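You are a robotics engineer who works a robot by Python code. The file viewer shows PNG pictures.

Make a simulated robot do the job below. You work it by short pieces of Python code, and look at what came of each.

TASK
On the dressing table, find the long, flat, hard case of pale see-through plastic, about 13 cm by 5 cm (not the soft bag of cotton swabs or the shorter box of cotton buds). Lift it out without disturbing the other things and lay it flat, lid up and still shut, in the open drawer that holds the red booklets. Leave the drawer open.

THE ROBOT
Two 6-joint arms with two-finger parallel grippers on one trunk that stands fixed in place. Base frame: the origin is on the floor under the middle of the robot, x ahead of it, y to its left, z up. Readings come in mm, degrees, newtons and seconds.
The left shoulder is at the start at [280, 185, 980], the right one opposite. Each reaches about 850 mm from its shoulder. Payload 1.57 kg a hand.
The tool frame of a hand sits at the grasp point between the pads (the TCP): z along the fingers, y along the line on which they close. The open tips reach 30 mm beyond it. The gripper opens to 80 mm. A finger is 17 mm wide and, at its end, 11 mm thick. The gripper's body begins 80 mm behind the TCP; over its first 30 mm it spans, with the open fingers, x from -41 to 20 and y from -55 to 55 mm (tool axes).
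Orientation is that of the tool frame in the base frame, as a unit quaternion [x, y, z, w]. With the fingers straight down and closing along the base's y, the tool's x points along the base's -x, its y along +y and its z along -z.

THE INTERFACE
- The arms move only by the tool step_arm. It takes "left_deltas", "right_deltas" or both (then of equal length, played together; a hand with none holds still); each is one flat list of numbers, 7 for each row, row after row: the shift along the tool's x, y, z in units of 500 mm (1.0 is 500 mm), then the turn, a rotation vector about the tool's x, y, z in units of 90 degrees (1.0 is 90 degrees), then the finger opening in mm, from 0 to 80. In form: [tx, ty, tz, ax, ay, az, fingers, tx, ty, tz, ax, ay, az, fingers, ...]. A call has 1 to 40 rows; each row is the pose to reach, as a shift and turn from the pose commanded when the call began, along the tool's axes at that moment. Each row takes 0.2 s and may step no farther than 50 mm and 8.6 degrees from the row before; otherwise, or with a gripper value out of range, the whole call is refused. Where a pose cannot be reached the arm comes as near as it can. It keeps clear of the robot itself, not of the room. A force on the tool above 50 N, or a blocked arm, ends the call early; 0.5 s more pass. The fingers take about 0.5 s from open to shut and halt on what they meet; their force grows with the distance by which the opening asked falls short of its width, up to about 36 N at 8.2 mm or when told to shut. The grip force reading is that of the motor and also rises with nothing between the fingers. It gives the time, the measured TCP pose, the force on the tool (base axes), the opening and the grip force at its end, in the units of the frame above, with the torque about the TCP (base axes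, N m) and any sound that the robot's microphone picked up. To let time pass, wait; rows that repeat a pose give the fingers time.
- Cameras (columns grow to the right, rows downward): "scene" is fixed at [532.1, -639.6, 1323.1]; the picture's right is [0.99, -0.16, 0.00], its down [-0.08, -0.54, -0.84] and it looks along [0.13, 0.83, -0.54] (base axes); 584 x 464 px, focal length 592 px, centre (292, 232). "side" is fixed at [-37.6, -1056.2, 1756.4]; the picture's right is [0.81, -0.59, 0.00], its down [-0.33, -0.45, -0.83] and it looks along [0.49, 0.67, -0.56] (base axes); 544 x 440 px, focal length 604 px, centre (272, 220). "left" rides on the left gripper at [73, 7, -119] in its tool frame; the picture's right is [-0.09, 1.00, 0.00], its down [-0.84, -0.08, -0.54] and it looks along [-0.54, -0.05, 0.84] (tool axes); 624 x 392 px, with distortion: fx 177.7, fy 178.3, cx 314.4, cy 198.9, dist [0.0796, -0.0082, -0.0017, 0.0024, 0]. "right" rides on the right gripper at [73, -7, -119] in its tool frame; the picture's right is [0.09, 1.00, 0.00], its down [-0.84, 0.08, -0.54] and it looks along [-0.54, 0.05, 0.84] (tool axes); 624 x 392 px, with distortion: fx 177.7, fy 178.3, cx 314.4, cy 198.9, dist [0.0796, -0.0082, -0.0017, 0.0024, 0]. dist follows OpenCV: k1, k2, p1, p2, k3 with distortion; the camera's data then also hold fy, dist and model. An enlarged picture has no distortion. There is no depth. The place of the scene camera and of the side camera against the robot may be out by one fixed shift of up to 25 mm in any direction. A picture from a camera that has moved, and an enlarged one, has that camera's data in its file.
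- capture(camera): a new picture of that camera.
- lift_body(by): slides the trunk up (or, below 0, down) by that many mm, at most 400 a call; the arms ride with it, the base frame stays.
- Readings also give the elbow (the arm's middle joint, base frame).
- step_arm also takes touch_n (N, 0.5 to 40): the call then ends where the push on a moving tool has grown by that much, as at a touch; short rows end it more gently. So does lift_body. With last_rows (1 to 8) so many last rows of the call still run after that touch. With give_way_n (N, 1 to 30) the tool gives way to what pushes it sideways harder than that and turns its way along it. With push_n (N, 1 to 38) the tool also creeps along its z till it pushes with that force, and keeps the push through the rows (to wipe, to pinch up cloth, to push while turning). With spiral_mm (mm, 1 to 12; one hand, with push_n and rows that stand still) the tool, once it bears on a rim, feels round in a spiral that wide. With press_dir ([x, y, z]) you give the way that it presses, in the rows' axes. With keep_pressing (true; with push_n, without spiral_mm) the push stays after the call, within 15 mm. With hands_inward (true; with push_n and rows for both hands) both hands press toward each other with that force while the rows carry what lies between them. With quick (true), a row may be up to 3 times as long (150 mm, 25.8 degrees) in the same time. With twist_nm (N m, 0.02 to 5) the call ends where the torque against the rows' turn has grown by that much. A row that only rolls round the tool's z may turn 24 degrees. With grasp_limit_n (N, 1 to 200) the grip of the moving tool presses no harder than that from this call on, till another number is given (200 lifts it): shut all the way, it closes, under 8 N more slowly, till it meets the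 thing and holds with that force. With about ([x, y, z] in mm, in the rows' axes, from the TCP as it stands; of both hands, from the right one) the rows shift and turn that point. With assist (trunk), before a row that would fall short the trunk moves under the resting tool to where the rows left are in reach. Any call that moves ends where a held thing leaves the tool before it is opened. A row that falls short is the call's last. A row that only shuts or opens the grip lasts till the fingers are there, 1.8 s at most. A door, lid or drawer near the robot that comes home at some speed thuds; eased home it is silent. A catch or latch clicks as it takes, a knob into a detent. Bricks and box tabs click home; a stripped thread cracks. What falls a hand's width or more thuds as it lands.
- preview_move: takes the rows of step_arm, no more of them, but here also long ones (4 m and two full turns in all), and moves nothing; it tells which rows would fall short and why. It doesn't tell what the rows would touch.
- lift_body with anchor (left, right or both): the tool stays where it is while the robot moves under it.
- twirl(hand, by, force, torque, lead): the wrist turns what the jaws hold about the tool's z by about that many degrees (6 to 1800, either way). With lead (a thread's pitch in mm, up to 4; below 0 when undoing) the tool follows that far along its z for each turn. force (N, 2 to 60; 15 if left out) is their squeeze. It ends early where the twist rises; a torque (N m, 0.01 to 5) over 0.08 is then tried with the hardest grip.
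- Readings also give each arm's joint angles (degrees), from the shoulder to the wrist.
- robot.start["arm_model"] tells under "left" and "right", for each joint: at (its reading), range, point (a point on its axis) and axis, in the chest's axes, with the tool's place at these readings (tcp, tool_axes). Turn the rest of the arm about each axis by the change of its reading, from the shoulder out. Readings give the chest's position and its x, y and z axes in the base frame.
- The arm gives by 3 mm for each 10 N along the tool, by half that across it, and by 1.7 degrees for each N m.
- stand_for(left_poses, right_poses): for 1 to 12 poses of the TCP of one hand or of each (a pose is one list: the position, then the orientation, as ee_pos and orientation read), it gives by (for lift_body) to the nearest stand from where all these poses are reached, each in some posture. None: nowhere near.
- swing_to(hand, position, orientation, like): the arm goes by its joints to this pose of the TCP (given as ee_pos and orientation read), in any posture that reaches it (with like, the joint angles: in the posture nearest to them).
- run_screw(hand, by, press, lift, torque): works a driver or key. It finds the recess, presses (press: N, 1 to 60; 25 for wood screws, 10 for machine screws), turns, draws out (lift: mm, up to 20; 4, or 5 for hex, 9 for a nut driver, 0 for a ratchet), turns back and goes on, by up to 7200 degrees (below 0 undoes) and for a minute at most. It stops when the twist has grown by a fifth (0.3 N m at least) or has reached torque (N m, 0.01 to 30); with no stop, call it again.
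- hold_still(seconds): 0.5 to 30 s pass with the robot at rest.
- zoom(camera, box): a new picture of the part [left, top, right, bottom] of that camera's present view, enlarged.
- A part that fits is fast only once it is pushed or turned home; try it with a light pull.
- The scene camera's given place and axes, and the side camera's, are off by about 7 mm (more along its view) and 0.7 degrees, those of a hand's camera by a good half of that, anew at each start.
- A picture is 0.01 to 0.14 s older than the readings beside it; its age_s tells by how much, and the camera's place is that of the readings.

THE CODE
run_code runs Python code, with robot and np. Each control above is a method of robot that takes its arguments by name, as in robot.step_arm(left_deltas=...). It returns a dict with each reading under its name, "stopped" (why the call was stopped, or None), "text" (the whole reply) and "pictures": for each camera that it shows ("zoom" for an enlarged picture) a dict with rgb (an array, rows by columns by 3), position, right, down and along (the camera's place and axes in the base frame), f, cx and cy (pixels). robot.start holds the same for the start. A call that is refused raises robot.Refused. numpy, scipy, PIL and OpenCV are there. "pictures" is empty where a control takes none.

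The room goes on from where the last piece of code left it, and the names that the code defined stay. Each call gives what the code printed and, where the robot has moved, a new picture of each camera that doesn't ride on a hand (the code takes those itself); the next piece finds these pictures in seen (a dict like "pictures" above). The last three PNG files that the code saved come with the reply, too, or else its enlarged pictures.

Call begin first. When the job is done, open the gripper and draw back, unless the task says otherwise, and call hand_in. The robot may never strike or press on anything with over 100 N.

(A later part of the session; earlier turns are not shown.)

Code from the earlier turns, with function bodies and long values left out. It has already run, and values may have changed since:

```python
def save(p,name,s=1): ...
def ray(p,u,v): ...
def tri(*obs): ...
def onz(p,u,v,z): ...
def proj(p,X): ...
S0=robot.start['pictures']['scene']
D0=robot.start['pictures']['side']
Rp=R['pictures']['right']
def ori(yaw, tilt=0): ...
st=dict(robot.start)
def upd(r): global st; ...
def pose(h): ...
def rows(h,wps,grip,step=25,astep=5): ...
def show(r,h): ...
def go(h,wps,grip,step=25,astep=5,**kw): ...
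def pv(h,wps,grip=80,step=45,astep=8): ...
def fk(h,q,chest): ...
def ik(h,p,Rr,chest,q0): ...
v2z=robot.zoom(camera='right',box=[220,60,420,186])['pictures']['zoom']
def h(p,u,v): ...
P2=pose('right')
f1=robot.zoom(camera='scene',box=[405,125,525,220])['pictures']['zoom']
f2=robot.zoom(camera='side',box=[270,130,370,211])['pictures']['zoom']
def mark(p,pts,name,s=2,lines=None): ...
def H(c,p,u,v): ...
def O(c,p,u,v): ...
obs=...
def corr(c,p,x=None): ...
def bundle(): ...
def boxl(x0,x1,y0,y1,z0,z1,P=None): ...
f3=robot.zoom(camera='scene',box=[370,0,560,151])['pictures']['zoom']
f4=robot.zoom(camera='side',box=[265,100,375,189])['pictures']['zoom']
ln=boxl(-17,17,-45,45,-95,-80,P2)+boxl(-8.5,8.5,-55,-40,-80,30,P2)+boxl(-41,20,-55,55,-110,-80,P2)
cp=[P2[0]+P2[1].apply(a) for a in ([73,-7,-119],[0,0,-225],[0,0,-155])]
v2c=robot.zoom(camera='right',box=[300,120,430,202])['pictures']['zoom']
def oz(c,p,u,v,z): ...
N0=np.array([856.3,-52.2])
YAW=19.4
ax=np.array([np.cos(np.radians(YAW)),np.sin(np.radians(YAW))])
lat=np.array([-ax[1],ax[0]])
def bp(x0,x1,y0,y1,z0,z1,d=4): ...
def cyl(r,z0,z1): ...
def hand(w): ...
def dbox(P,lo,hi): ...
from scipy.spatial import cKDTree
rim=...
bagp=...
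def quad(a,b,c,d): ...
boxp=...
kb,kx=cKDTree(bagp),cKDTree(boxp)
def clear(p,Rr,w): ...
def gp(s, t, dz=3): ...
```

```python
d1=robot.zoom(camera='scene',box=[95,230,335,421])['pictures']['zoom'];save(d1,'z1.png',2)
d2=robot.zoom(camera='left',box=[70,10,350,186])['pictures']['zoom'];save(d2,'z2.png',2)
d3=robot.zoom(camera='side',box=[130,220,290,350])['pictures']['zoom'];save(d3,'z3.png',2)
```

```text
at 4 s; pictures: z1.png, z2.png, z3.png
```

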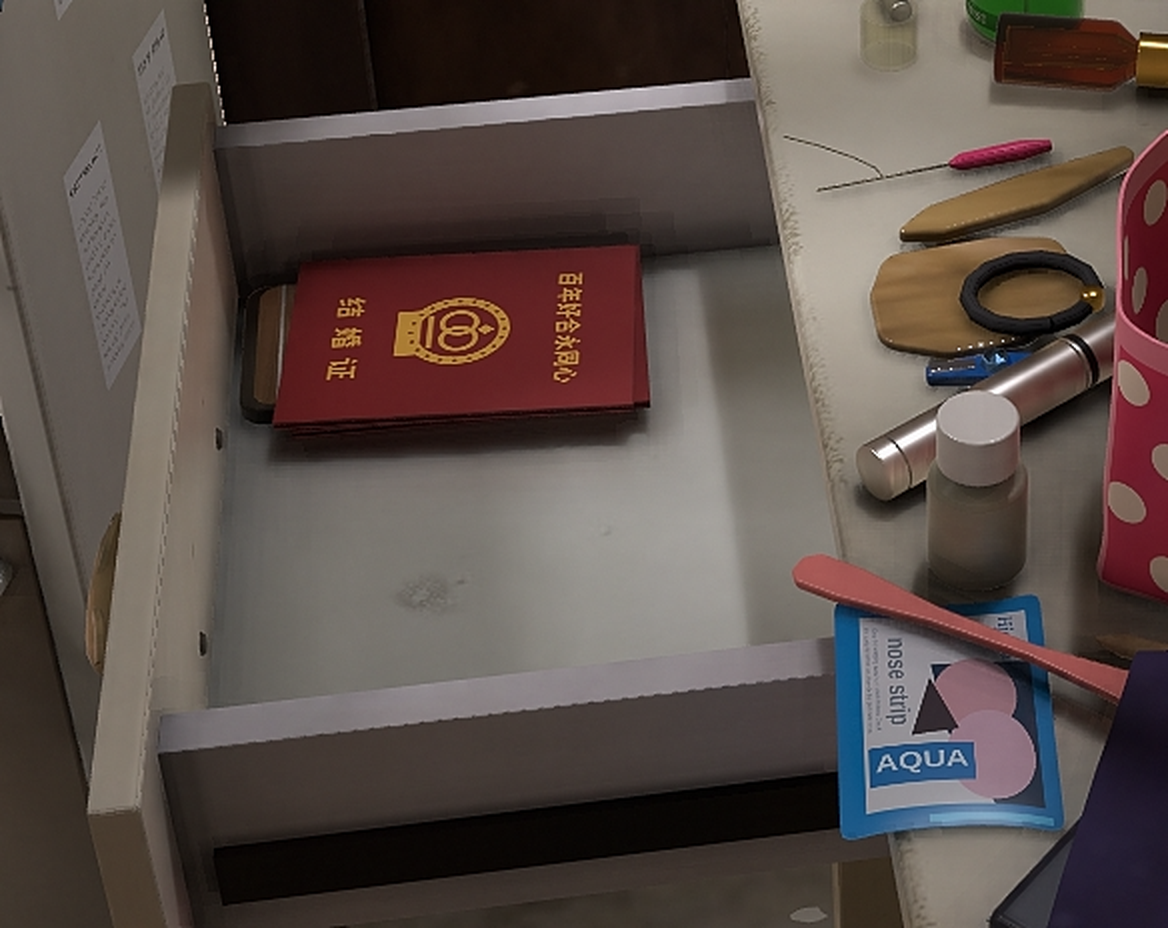

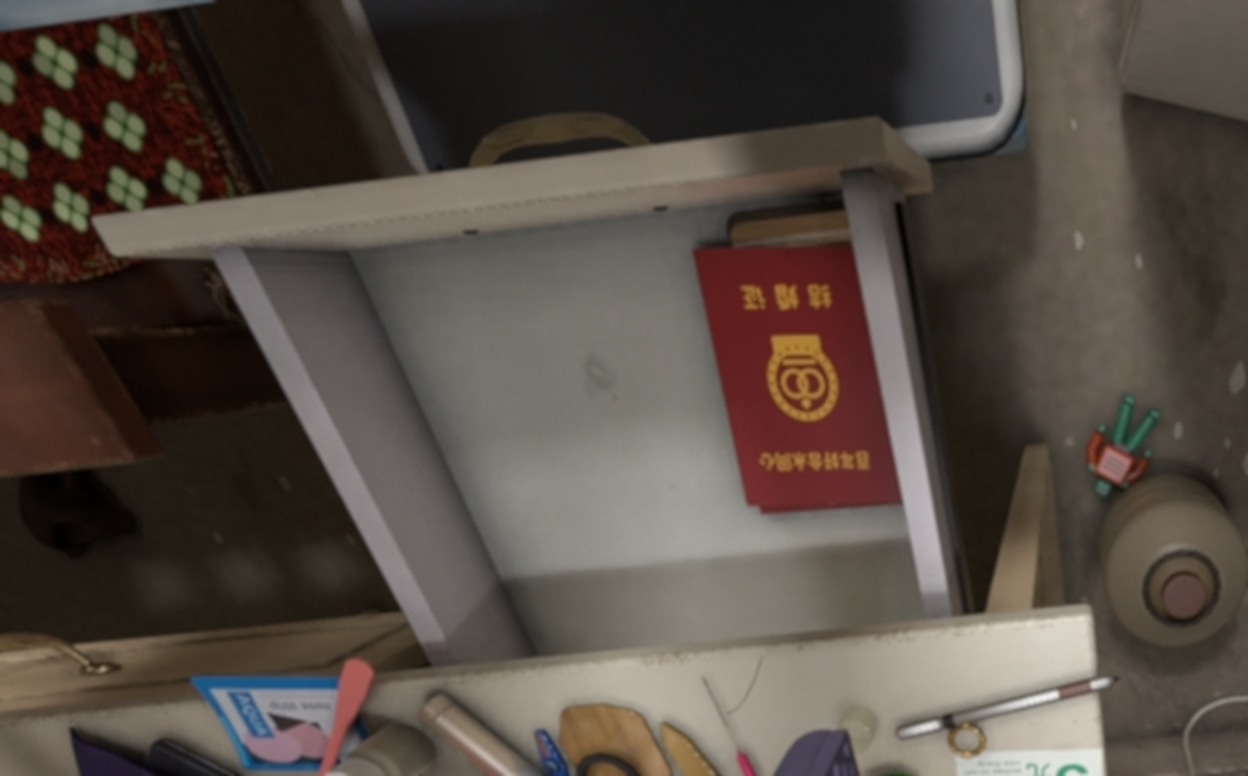

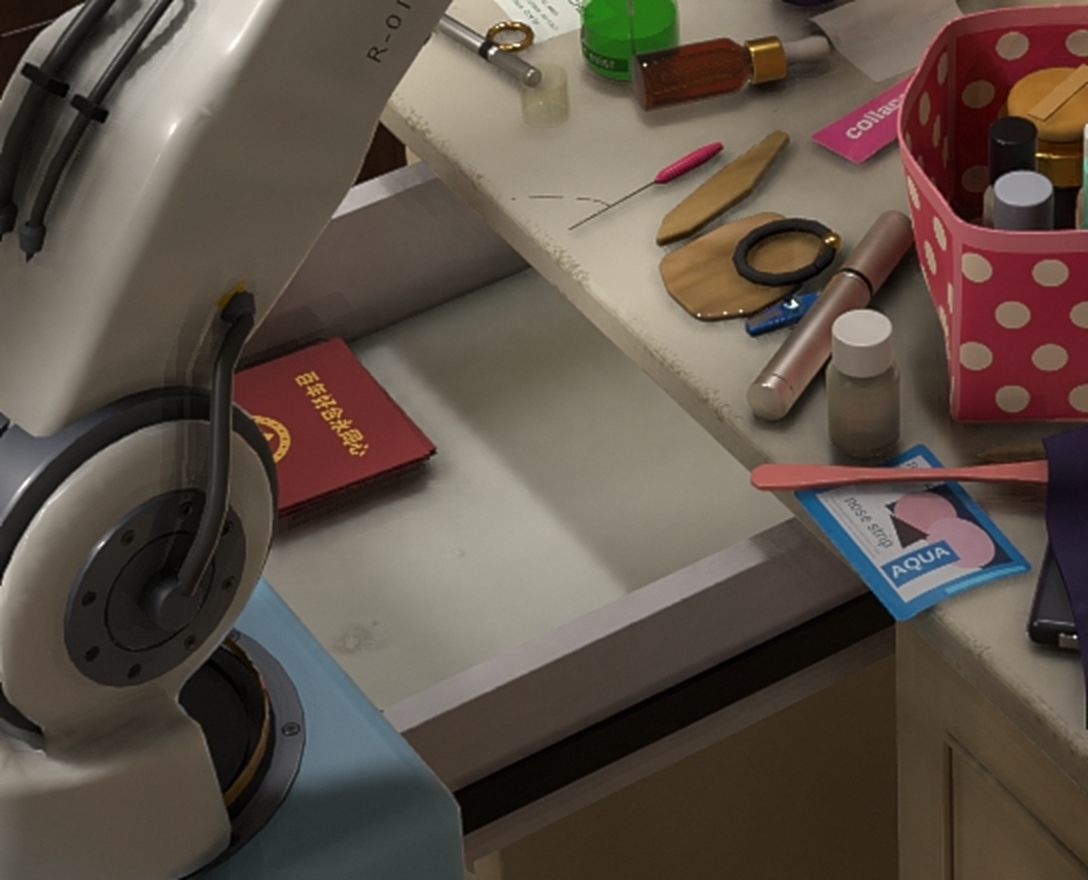

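```python
obs['booklet']=[H('S',d1,650,405),H('L',d2,763,513),H('D',d3,437,452)]
obs['booklet2']=[H('S',d1,273,422),H('L',d2,694,250),H('R',Rp,1021,120)]
obs['dspot']=[H('S',d1,428,592),H('L',d2,598,373),H('R',Rp,912,172),H('D',d3,353,637)]
obs['dspot2']=[H('S',d1,606,530),H('L',d2,702,487),H('D',d3,462,552)]
obs['side_in_near']=[H('S',d1,162,716),H('L',d2,243,249),H('R',Rp,886,78)]
obs['side_in_far']=[H('S',d1,217,147),H('L',d2,840,171)]
obs['front_near_out']=[H('S',d1,89,812),H('L',d2,92,216),H('R',Rp,853,47)]
obs['front_far_out']=[H('S',d1,174,85),H('L',d2,880,117)]
obs['spatula']=[H('S',d1,794,574),H('L',d2,360,659),H('D',d3,751,476)]
obs['sachetc']=[H('S',d1,843,838),H('L',d2,192,678),H('D',d3,898,619)]
CAL,PT=bundle()
print('floor corner',oz('L',d2,349,252,656),oz('L',d2,535,655,656),oz('S',d1,238,290,656))
print('table edge',oz('S',d1,752,75,758),oz('S',d1,835,520,758))
print('blue plate', tri((corr('S',S0),103,168),(corr('D',D0),88,222)), oz('D',d3,458,797,860))
```

```text
Ctop [989.9 -28.8 775.4] [0.6, 0.7, 0.3]
Dtop [977.1  15.2 772.9] [0.5, 0.4, 0.3, 0.3]
Btop [862.7 -73.7 774.8] [0.1, 1.2, 0.9, 1.4]
Bbot [863.5 -72.8 759.6] [0.2, 0.4, 0.4, 0.2]
Atop [848.  -31.5 775.7] [0.4, 0.4]
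spot [859.  -79.7 757.7] [0.2, 0.6, 0.3]
boxbot [ 897.2 -131.2  758.4] [0.2, 0.2, 0.2, 0.2]
boxrim [ 897.7 -131.1  852.8] [1.0, 0.8, 0.6, 0.3]
boxbot2 [ 883.7 -263.8  758.2] [0.4, 0.9, 0.5]
flap1 [ 901.  -102.2  910.7] [0.4, 0.5, 0.3, 0.4]
flap2 [ 991.5 -111.8  909.4] [1.9, 1.4, 0.6, 0.4]
cabfront [845.6  12.7 912.2] [1.0, 0.6, 0.5]
cabback [1020.3   13.3  912.2] [0.5, 0.8, 0.6]
cabbaseback [1021.    16.7  756.8] [0.3, 0.4]
bagfar [817.2 -35.4 850.9] [1.1, 0.9]
sachet [836.   66.5 759.5] [0.1, 0.1]
jelly [839.4  87.2 758. ] [0.2, 0.2]
cloth [ 838.2 -189.   761.1] [0.5, 0.3, 0.3, 1.0, 2.9]
strap [785.9 -22.8 831.9] [0.7, 2.4, 2.3, 3.7]
tblcorner [600.3 296.7 758.8] [2.5, 3.6, 3.5, 2.6, 1.1]
booklet [555.  110.7 662. ] [0.5, 0.4, 0.7]
booklet2 [428.2 115.6 668.5] [0.5, 0.5, 1.0]
dspot [476.5  39.9 654.5] [1.5, 0.7, 0.5, 0.8]
curtain [ 935.2  -51.3 1031.1] [0.1, 0.1]
cabfrontlow [846.   12.8 899.9] [0.0, 0.0, 0.1]
dspot2 [539.9  71.1 642.9] [3.5, 1.1, 1.7]
side_in_near [411.2 -65.6 720.3] [0.8, 0.9, 0.7]
side_in_far [411.3 206.1 721.1] [0.4, 0.4]
front_near_out [ 396.5 -110.8  734.9] [0.6, 0.8, 1.0]
front_far_out [397.1 229.  733.8] [0.1, 0.0]
spatula [586.8 -80.9 763.1] [0.8, 0.2, 1.1]
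sachetc [ 588.  -174.4  762.4] [0.3, 0.3, 0.4]
0  [0.3, 0.6, 1.0]
1  [0.7, 1.3, 0.5]
2  [1.1, 0.7, 0.8]
3  [1.2]
[[ 3.29 -3.25  2.12 -0.15  0.37  0.21]
 [ 0.41  1.38  0.82  0.05 -0.03  0.39]
 [-1.03 -0.71 -3.22 -0.41  0.24  0.11]
 [ 2.35  1.04  3.   -0.   -0.06  0.11]] [  7.9 -13.1  -1.9]
floor corner [411.1 -64.  656. ] [627.6 -64.5 656. ] [410.3 206.2 656. ]
table edge [600.3 166.8 758. ] [600.9 -57.5 758. ]
blue plate (array([360.3, 316.8, 845.4]), [1.7, 1.7]) [ 373.1 -249.2  860. ]
at 4 s; pictures: none, as the robot has not moved
```

```python
ch=np.array(st['chest position'])
for yaw,p in [(90,[505,-14,686]),(60,[490,-8,686]),(0,[480,25,686]),(90,[505,-14,960])]:
    for dz in (0,80): print(yaw,p,dz,ik('right',np.array(p,float),ori(yaw,15),ch+[0,0,dz],st['right_joint angles']))
RG=ori(YAW,15);PG=gp(38,15);zax=RG.apply([0,0,1])
for b in (0,20,40,60,80,100,130,160,200):
    print(b,(PG-zax*b).round(0),clear(PG-zax*b,RG,62),ik('right',PG-zax*b,RG,ch,st['right_joint angles'])[1])
r=go('right',[(PG-zax*170,RG)],62,step=15)
v3=robot.zoom(camera='right',box=[200,80,440,231])['pictures']['zoom']
cs=[PT[k] for k in ('Atop','Btop','Ctop','Dtop')]
mark(corr('R',v3),cs,'z1.png')
```

```text
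90 [505, -14, 686] 0 (array([ -26.2,   42.1,    0. ,  140.1,  108.1,   14.6, -172. ]), 13.7)
90 [505, -14, 686] 80 (array([ -25.8,   58.5,    0. ,  128.9,  107.2,   15.2, -172. ]), 30.0)
60 [490, -8, 686] 0 (array([-34.8,  43. ,   0. , 147. , -17.4, -22.2,  -8.6]), 9.1)
60 [490, -8, 686] 80 (array([-35. ,  61.9,   0. , 142.2, -10.2, -38.2, -16.2]), 0.0)
0 [480, 25, 686] 0 (array([-56. ,  42.9,   0. , 143.5,  40.6, -19.3,  16.1]), 0.0)
0 [480, 25, 686] 80 (array([-56. ,  60.2,   0. , 136.6,  27.2, -28. ,  30.7]), 0.0)
90 [505, -14, 960] 0 (array([-26.6,  -8. ,   0. , 132. ,  17.4,  50.6, -73.9]), 0.0)
90 [505, -14, 960] 80 (array([-26.6,   1.8,   0. , 140.9,  25.1,  33. , -84.1]), 0.0)
0 [886. -42. 792.] {'fing': [12, 29, 36, 130], 'body': [16, 19, 26, 39], 'cam': [91, 94, 26, 160]} 0.0
20 [881. -44. 811.] {'fing': [14, 23, 36, 114], 'body': [15, 19, 36, 42], 'cam': [96, 98, 45, 152]} 0.0
40 [876. -45. 831.] {'fing': [15, 22, 36, 99], 'body': [17, 19, 52, 47], 'cam': [102, 105, 65, 147]} 0.0
60 [871. -47. 850.] {'fing': [17, 22, 36, 86], 'body': [28, 30, 71, 48], 'cam': [112, 115, 84, 144]} 0.0
80 [866. -49. 869.] {'fing': [17, 22, 36, 76], 'body': [44, 48, 90, 48], 'cam': [124, 128, 103, 144]} 0.0
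100 [861. -50. 889.] {'fing': [17, 22, 37, 71], 'body': [63, 66, 109, 48], 'cam': [138, 142, 122, 146]} 0.0
130 [854. -53. 918.] {'fing': [19, 24, 45, 70], 'body': [92, 96, 138, 52], 'cam': [161, 166, 151, 153]} 0.0
160 [847. -56. 947.] {'fing': [24, 29, 67, 70], 'body': [121, 125, 167, 59], 'cam': [185, 190, 180, 161]} 0.0
200 [837. -59. 985.] {'fing': [54, 60, 103, 70], 'body': [161, 165, 205, 69], 'cam': [219, 223, 218, 170]} 0.0
stopped None t 5.3 pos [845.3, -57.6, 956.2] q [-0.167, 0.978, 0.02, 0.127] F [0.3, -0.3, -0.4] M [-0.04, 0.0, -0.01] w 61.9 gf 0.0 J [-12.0, 38.4, 0.0, 66.7, 2.0, 60.2, -8.2] chest [280.8, 0.5, 980.1]
at 5 s; pictures: scene, side, z1.png
```

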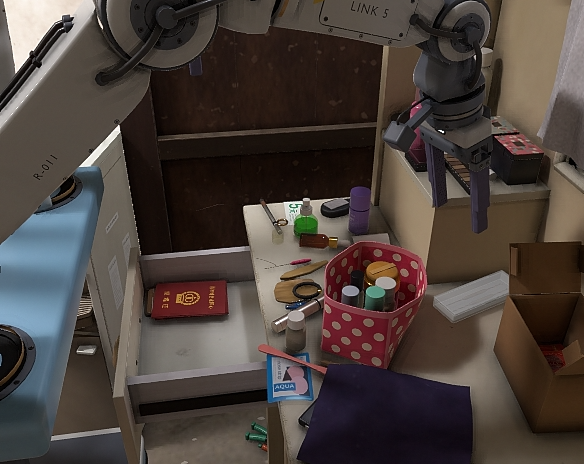

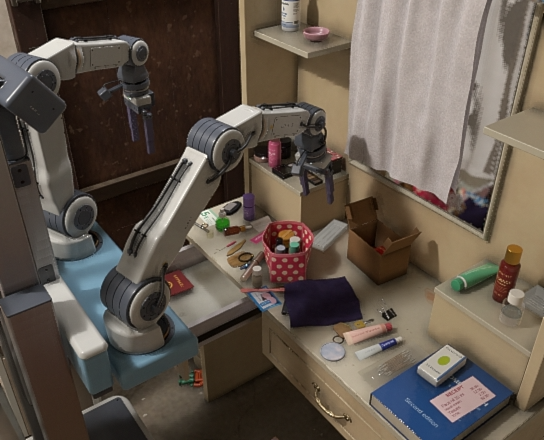

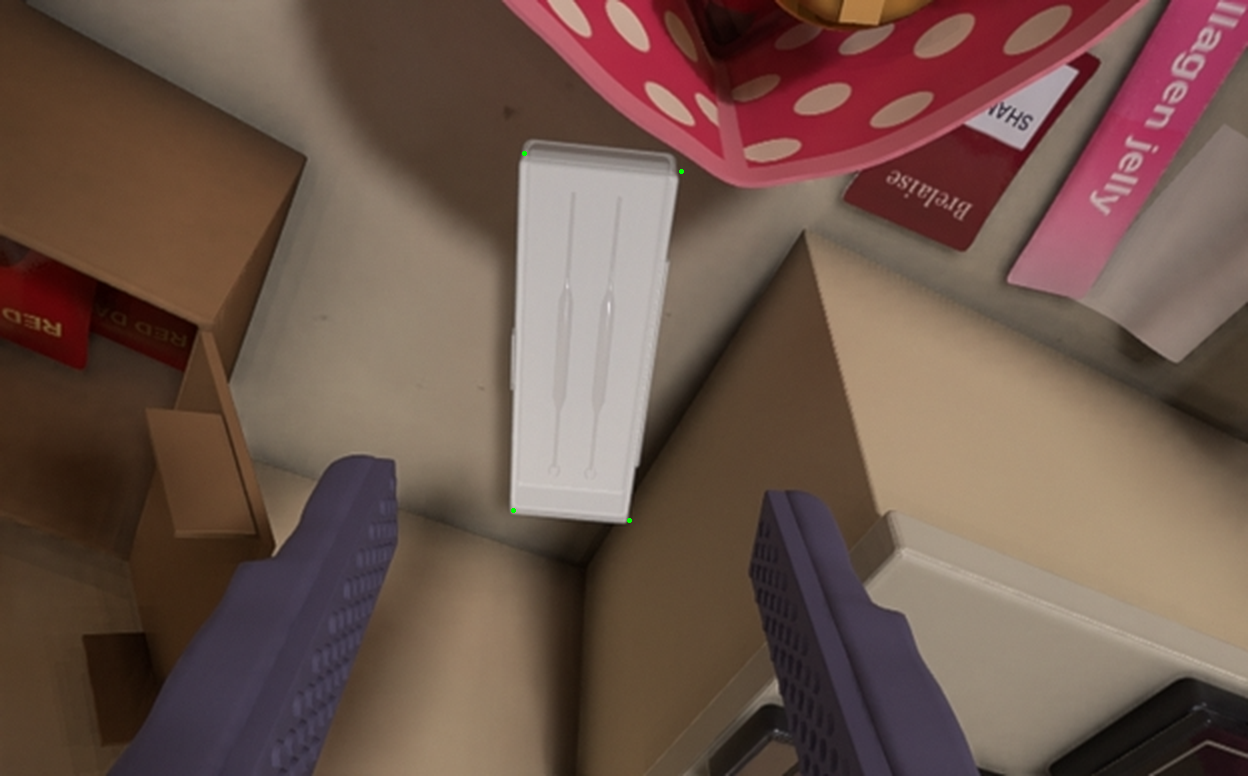

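```python
r=go('right',[(PG-zax*45,RG)],62,step=6,touch_n=4)
v4=robot.zoom(camera='right',box=[180,100,450,270])['pictures']['zoom']
mark(corr('R',v4),cs,'z1.png')
s4=robot.zoom(camera='scene',box=[370,150,584,320])['pictures']['zoom'];save(s4,'z2.png',2)
s5=robot.zoom(camera='side',box=[260,150,400,263])['pictures']['zoom'];save(s5,'z3.png',2)
```

```text
stopped None t 10.8 pos [874.4, -44.0, 835.0] q [-0.168, 0.977, 0.024, 0.131] F [-0.1, 0.0, -0.7] M [0.0, -0.01, 0.03] w 61.9 gf 0.0 J [-12.7, 51.1, 0.0, 67.1, 2.6, 46.5, -8.3] chest [280.8, 0.5, 980.1]
at 11 s; pictures: scene, side, z1.png, z2.png, z3.png
```

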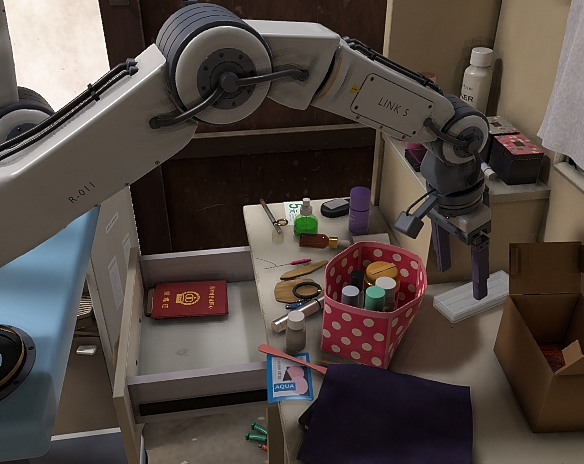

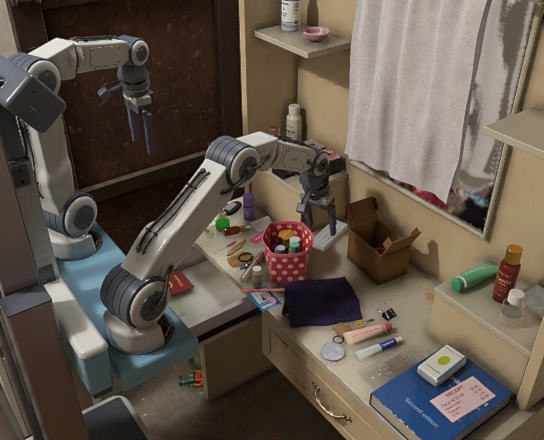

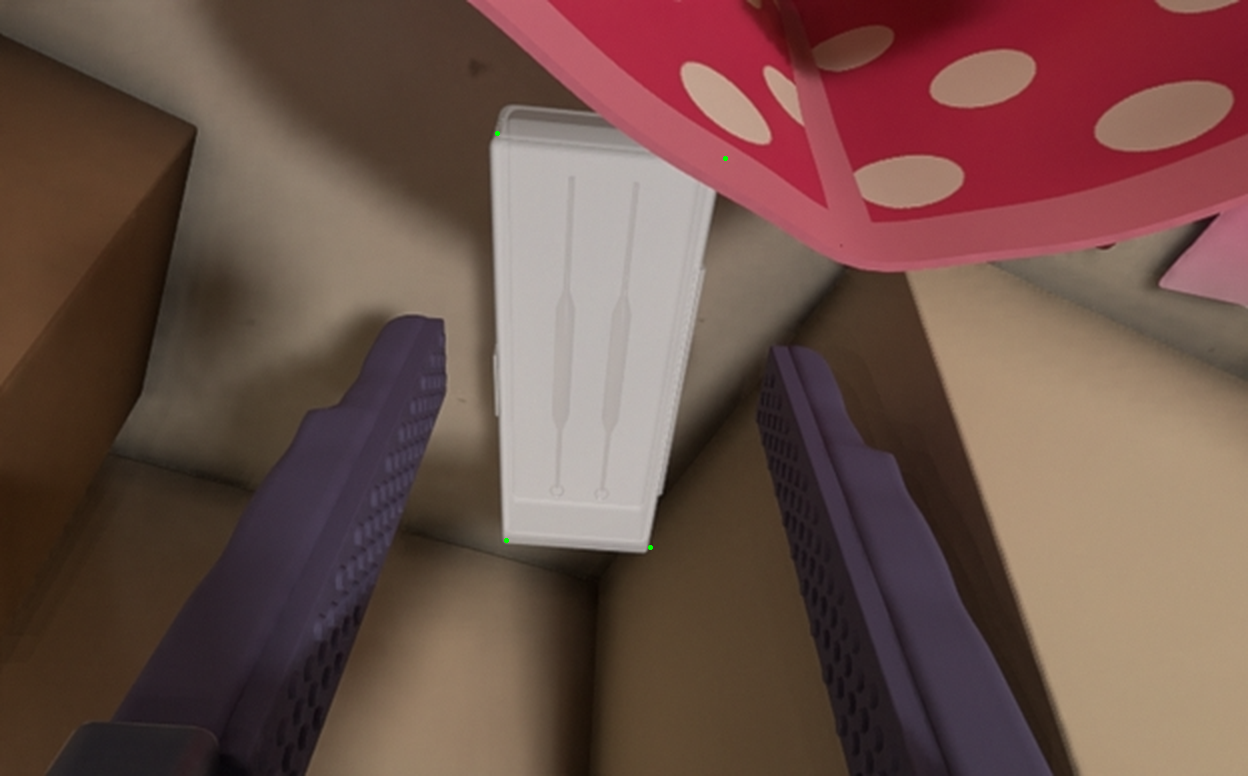

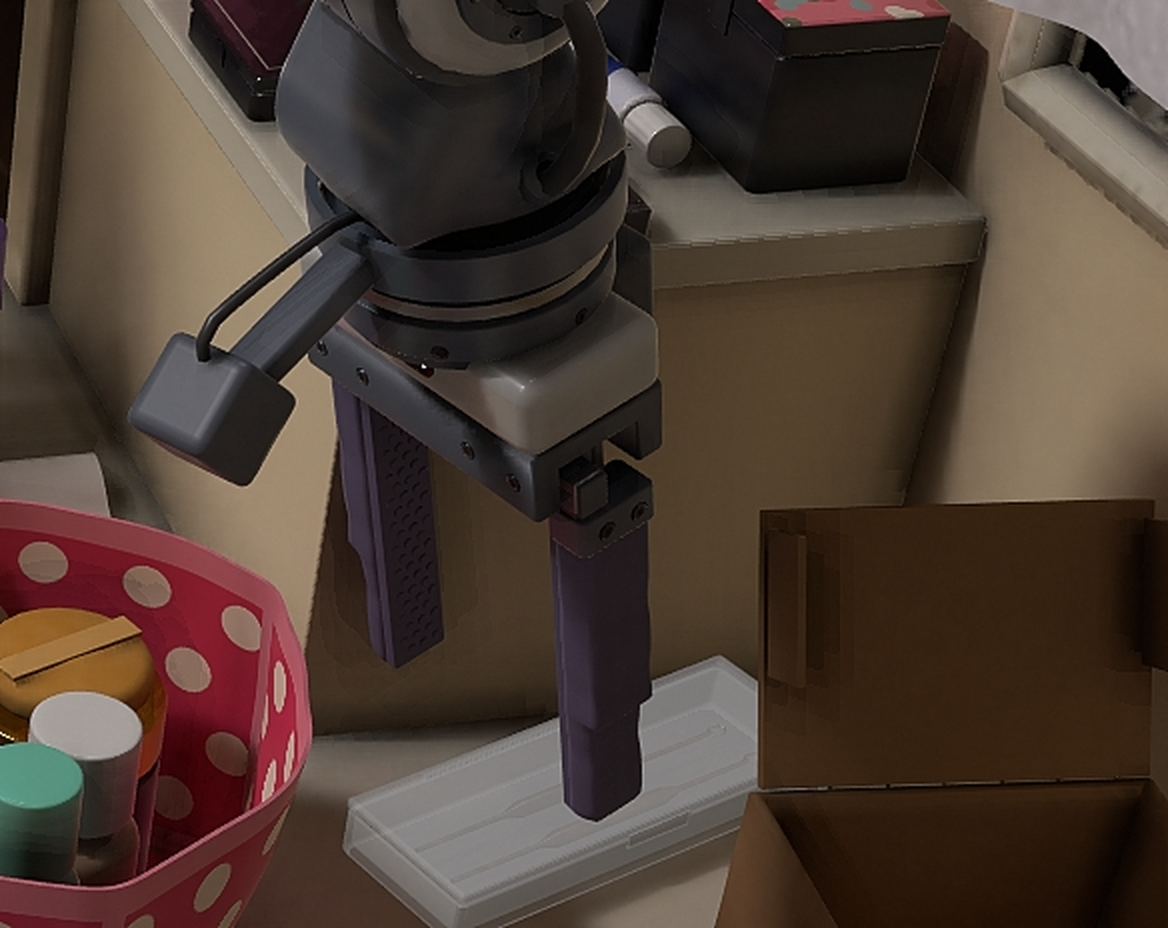

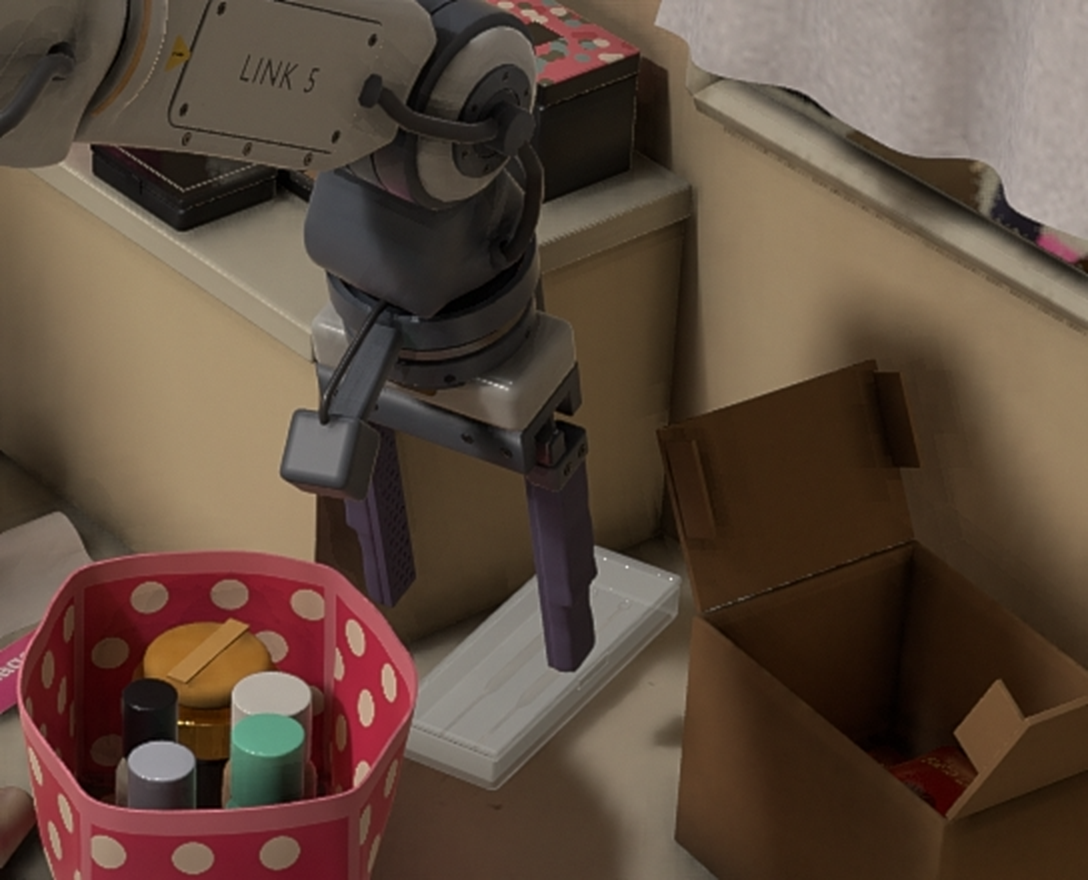

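```python
PG2=PG-np.r_[lat,0]*0.7
r=go('right',[(PG2,RG)],62,step=3,touch_n=2.5)
v5=robot.zoom(camera='right',box=[200,120,430,265])['pictures']['zoom']
mark(corr('R',v5),cs,'z1.png')
s4=robot.zoom(camera='scene',box=[400,215,540,326])['pictures']['zoom'];save(s4,'z2.png',2)
s5=robot.zoom(camera='side',box=[280,185,370,258])['pictures']['zoom'];save(s5,'z3.png',2)
```

```text
stopped None t 14.2 pos [886.6, -42.5, 790.8] q [-0.168, 0.978, 0.02, 0.125] F [0.3, 0.1, 0.8] M [0.02, 0.0, 0.02] w 61.9 gf 0.0 J [-12.6, 57.7, 0.0, 62.6, 2.3, 45.3, -8.3] chest [280.8, 0.5, 980.1]
at 14 s; pictures: scene, side, z1.png, z2.png, z3.png
```

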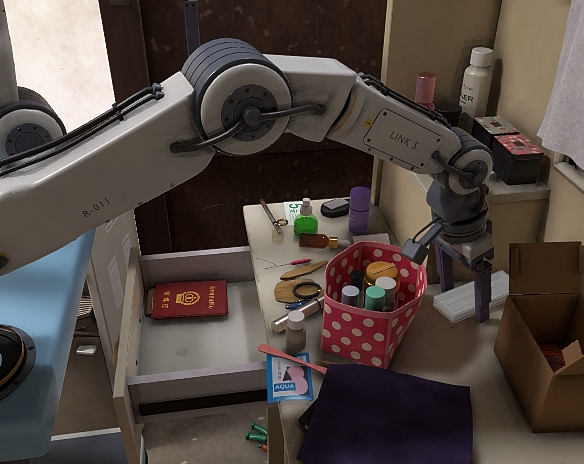

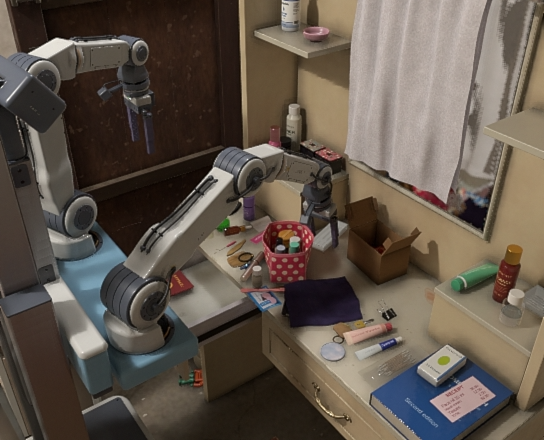

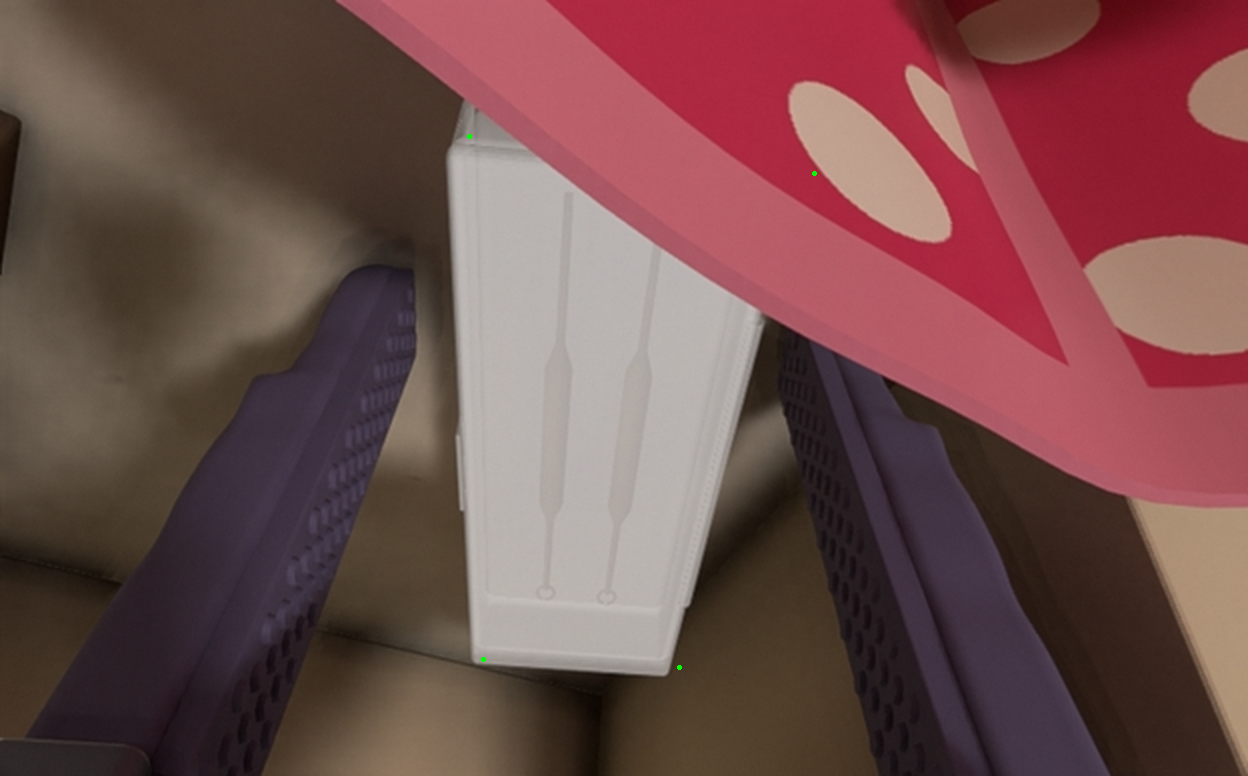

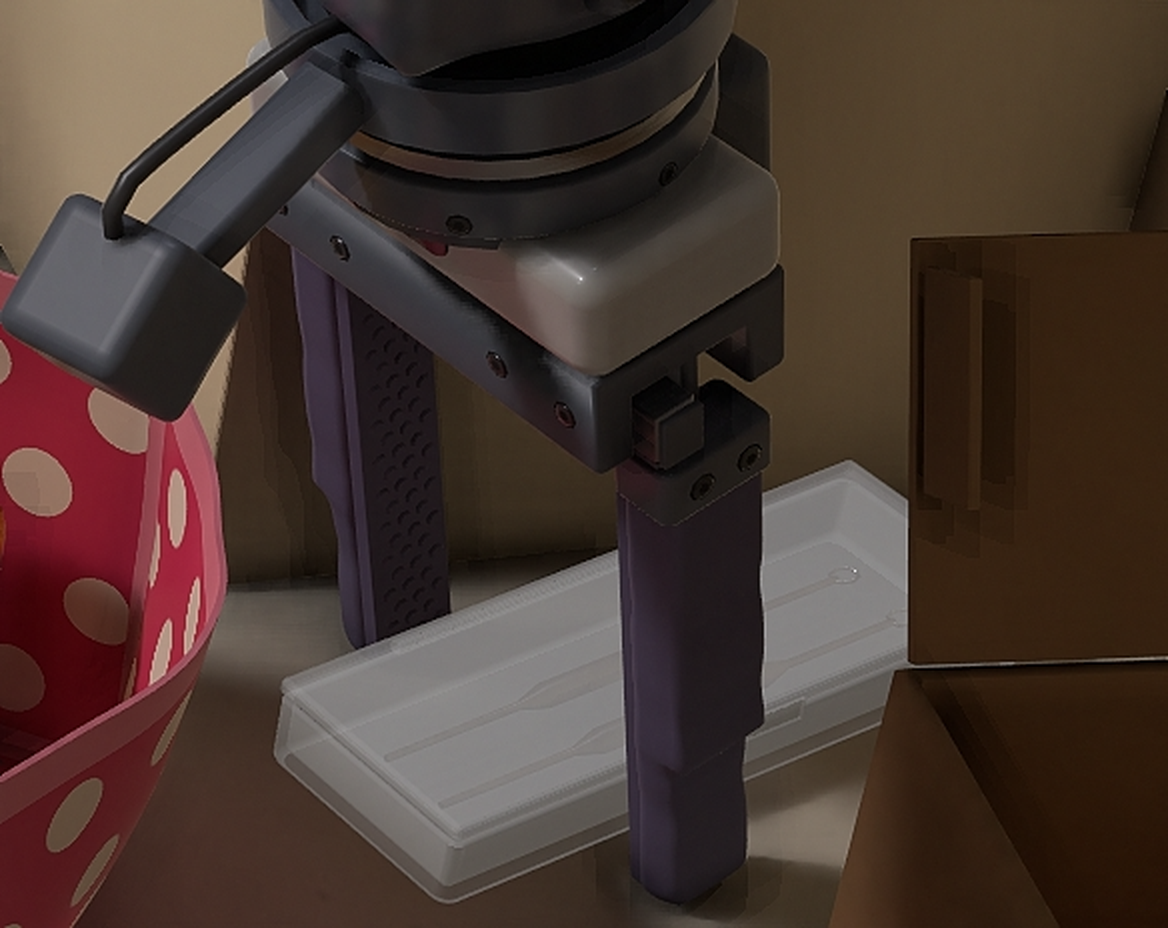

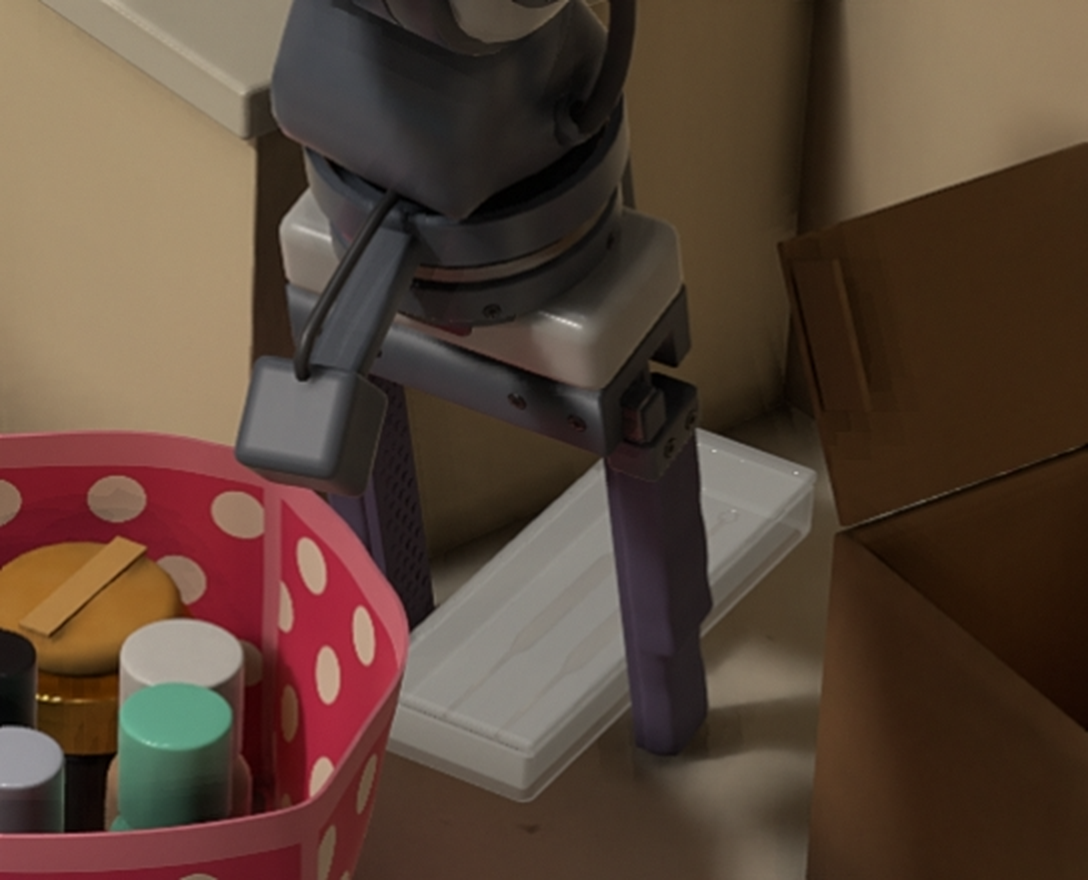

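```python
r=upd(robot.step_arm(right_deltas=[0,0,0,0,0,0,52]+[0,0,0,0,0,0,0]*4,grasp_limit_n=15));show(r,'right')
PGR=pose('right')
v6=robot.zoom(camera='right',box=[200,120,430,265])['pictures']['zoom'];save(v6,'z1.png',2)
s4=robot.zoom(camera='scene',box=[400,215,540,326])['pictures']['zoom'];save(s4,'z2.png',2)
```

```text
stopped None t 16.1 pos [887.0, -43.3, 792.4] q [-0.169, 0.977, 0.02, 0.127] F [-0.2, 0.0, 1.5] M [-0.03, -0.09, 0.01] w 45.7 gf 12.6 J [-12.6, 57.6, 0.0, 62.7, 2.2, 44.9, -8.3] chest [280.7, 0.5, 980.1]
at 16 s; pictures: scene, side, z1.png, z2.png
```

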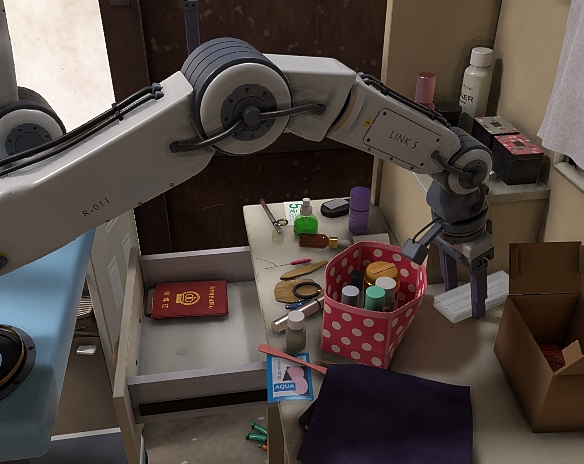

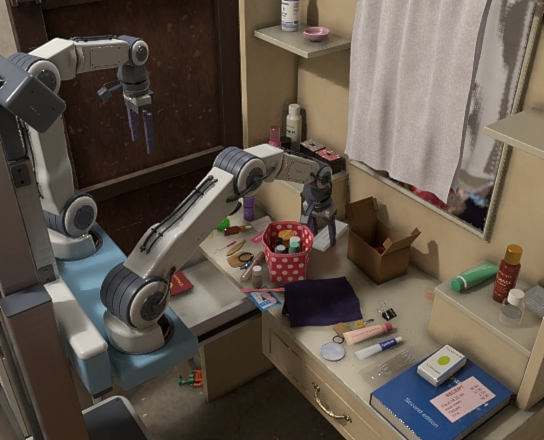

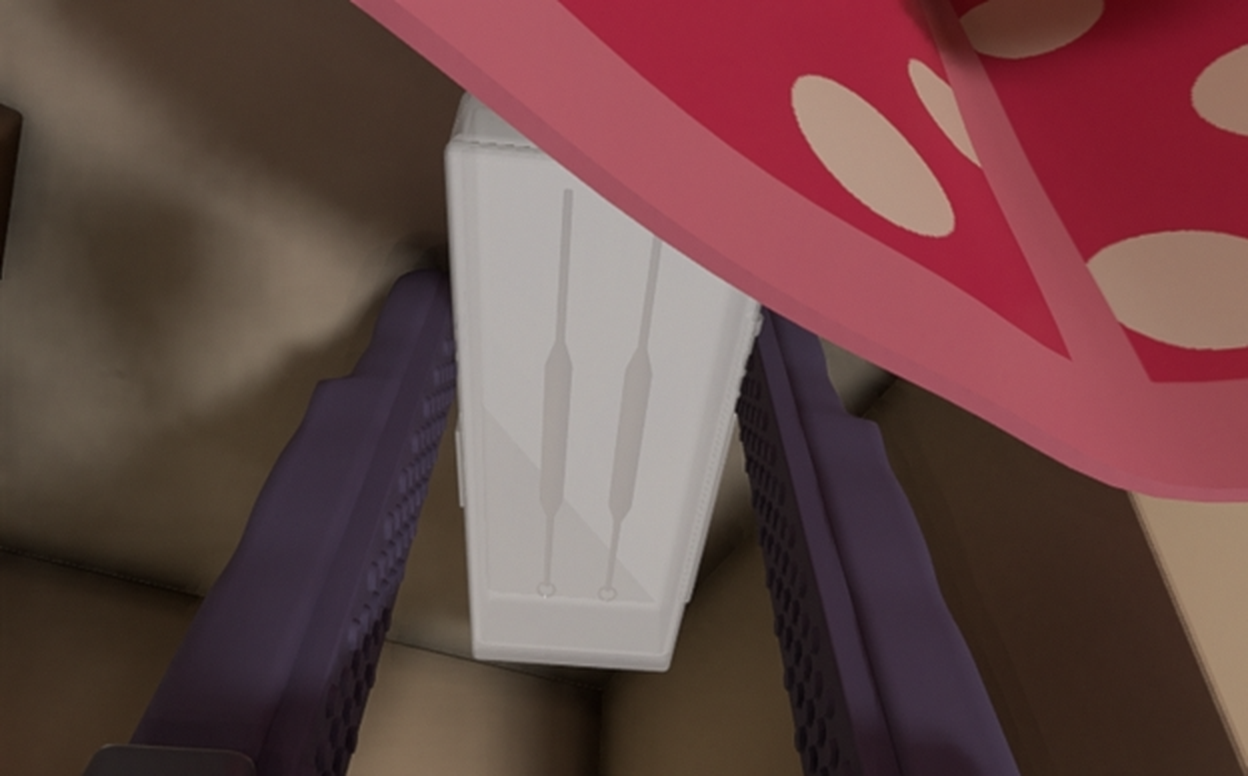

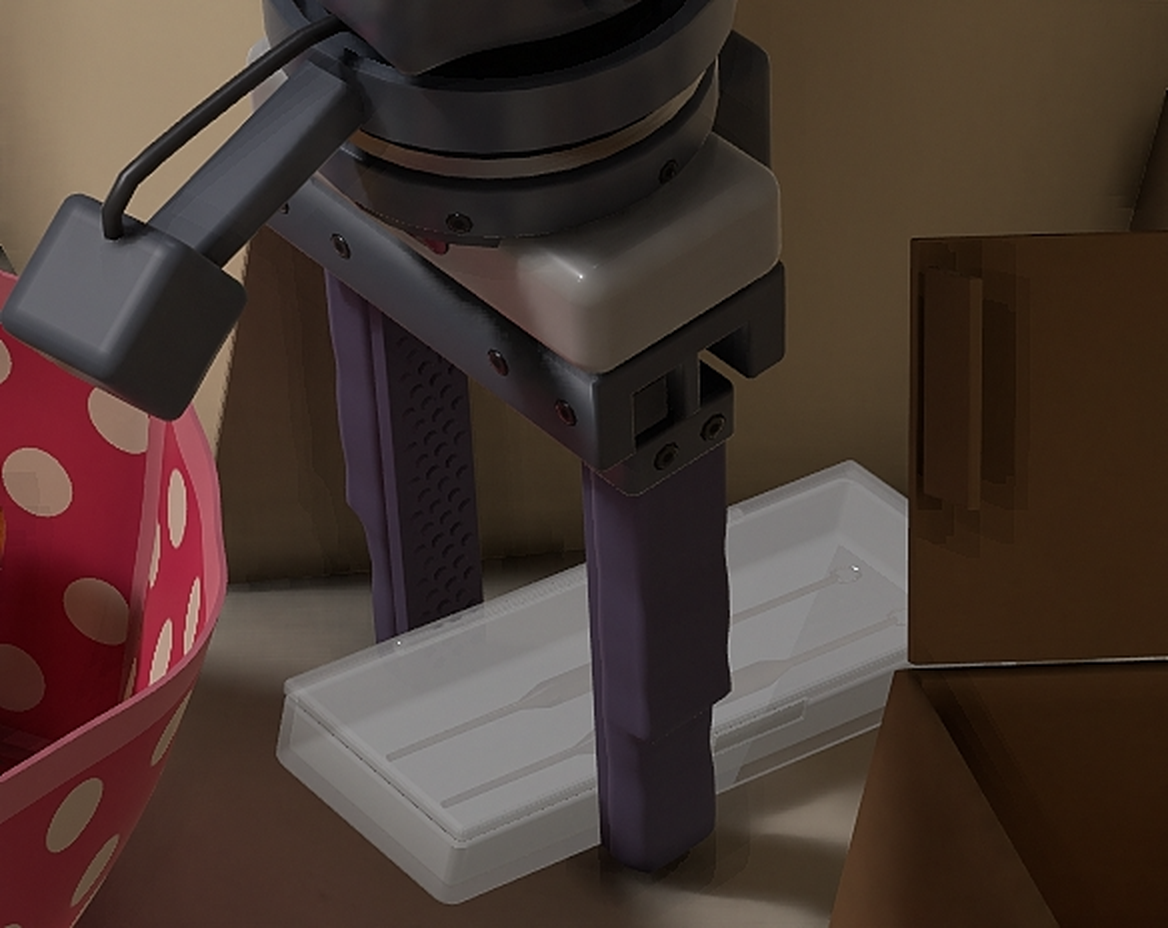

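```python
p=PGR[0]
r=go('right',[(p+[-1,-1.5,6],RG),(p+[-4,-6,35],RG)],0,step=4)
v7=robot.zoom(camera='right',box=[200,120,430,265])['pictures']['zoom'];save(v7,'z1.png',2)
s4=robot.zoom(camera='scene',box=[400,205,540,316])['pictures']['zoom'];save(s4,'z2.png',2)
for d in ([-4,-6,35],[-6,-8,70],[-8,-8,100],[-10,-8,130],[-40,-12,160]): print(d,clear(p+d,RG,46))
```

```text
stopped stopped in row 10 (right hand): the held thing left the tool; the commanded pose is now the measured one t 19.0 pos [880.9, -49.6, 827.2] q [-0.165, 0.977, 0.024, 0.129] F [0.0, -0.3, -0.3] M [0.02, 0.0, 0.02] w 22.3 gf 0.1 J [-11.9, 53.2, 0.0, 64.5, 2.9, 47.4, -8.9] chest [280.8, 0.5, 980.1]
  >> stopped in row 10 (right hand): the held thing left the tool; the commanded pose is now the measured one
[-4, -6, 35] {'fing': [27, 21, 40, 100], 'body': [21, 12, 51, 40], 'cam': [101, 97, 60, 142]}
[-6, -8, 70] {'fing': [28, 17, 46, 72], 'body': [40, 35, 84, 35], 'cam': [115, 112, 95, 131]}
[-8, -8, 100] {'fing': [25, 17, 53, 55], 'body': [64, 64, 113, 30], 'cam': [132, 130, 125, 128]}
[-10, -8, 130] {'fing': [26, 19, 64, 49], 'body': [92, 93, 143, 29], 'cam': [152, 151, 155, 130]}
[-40, -12, 160] {'fing': [33, 37, 72, 71], 'body': [126, 130, 172, 59], 'cam': [189, 193, 185, 160]}
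at 20 s; pictures: scene, side, z1.png, z2.png
```

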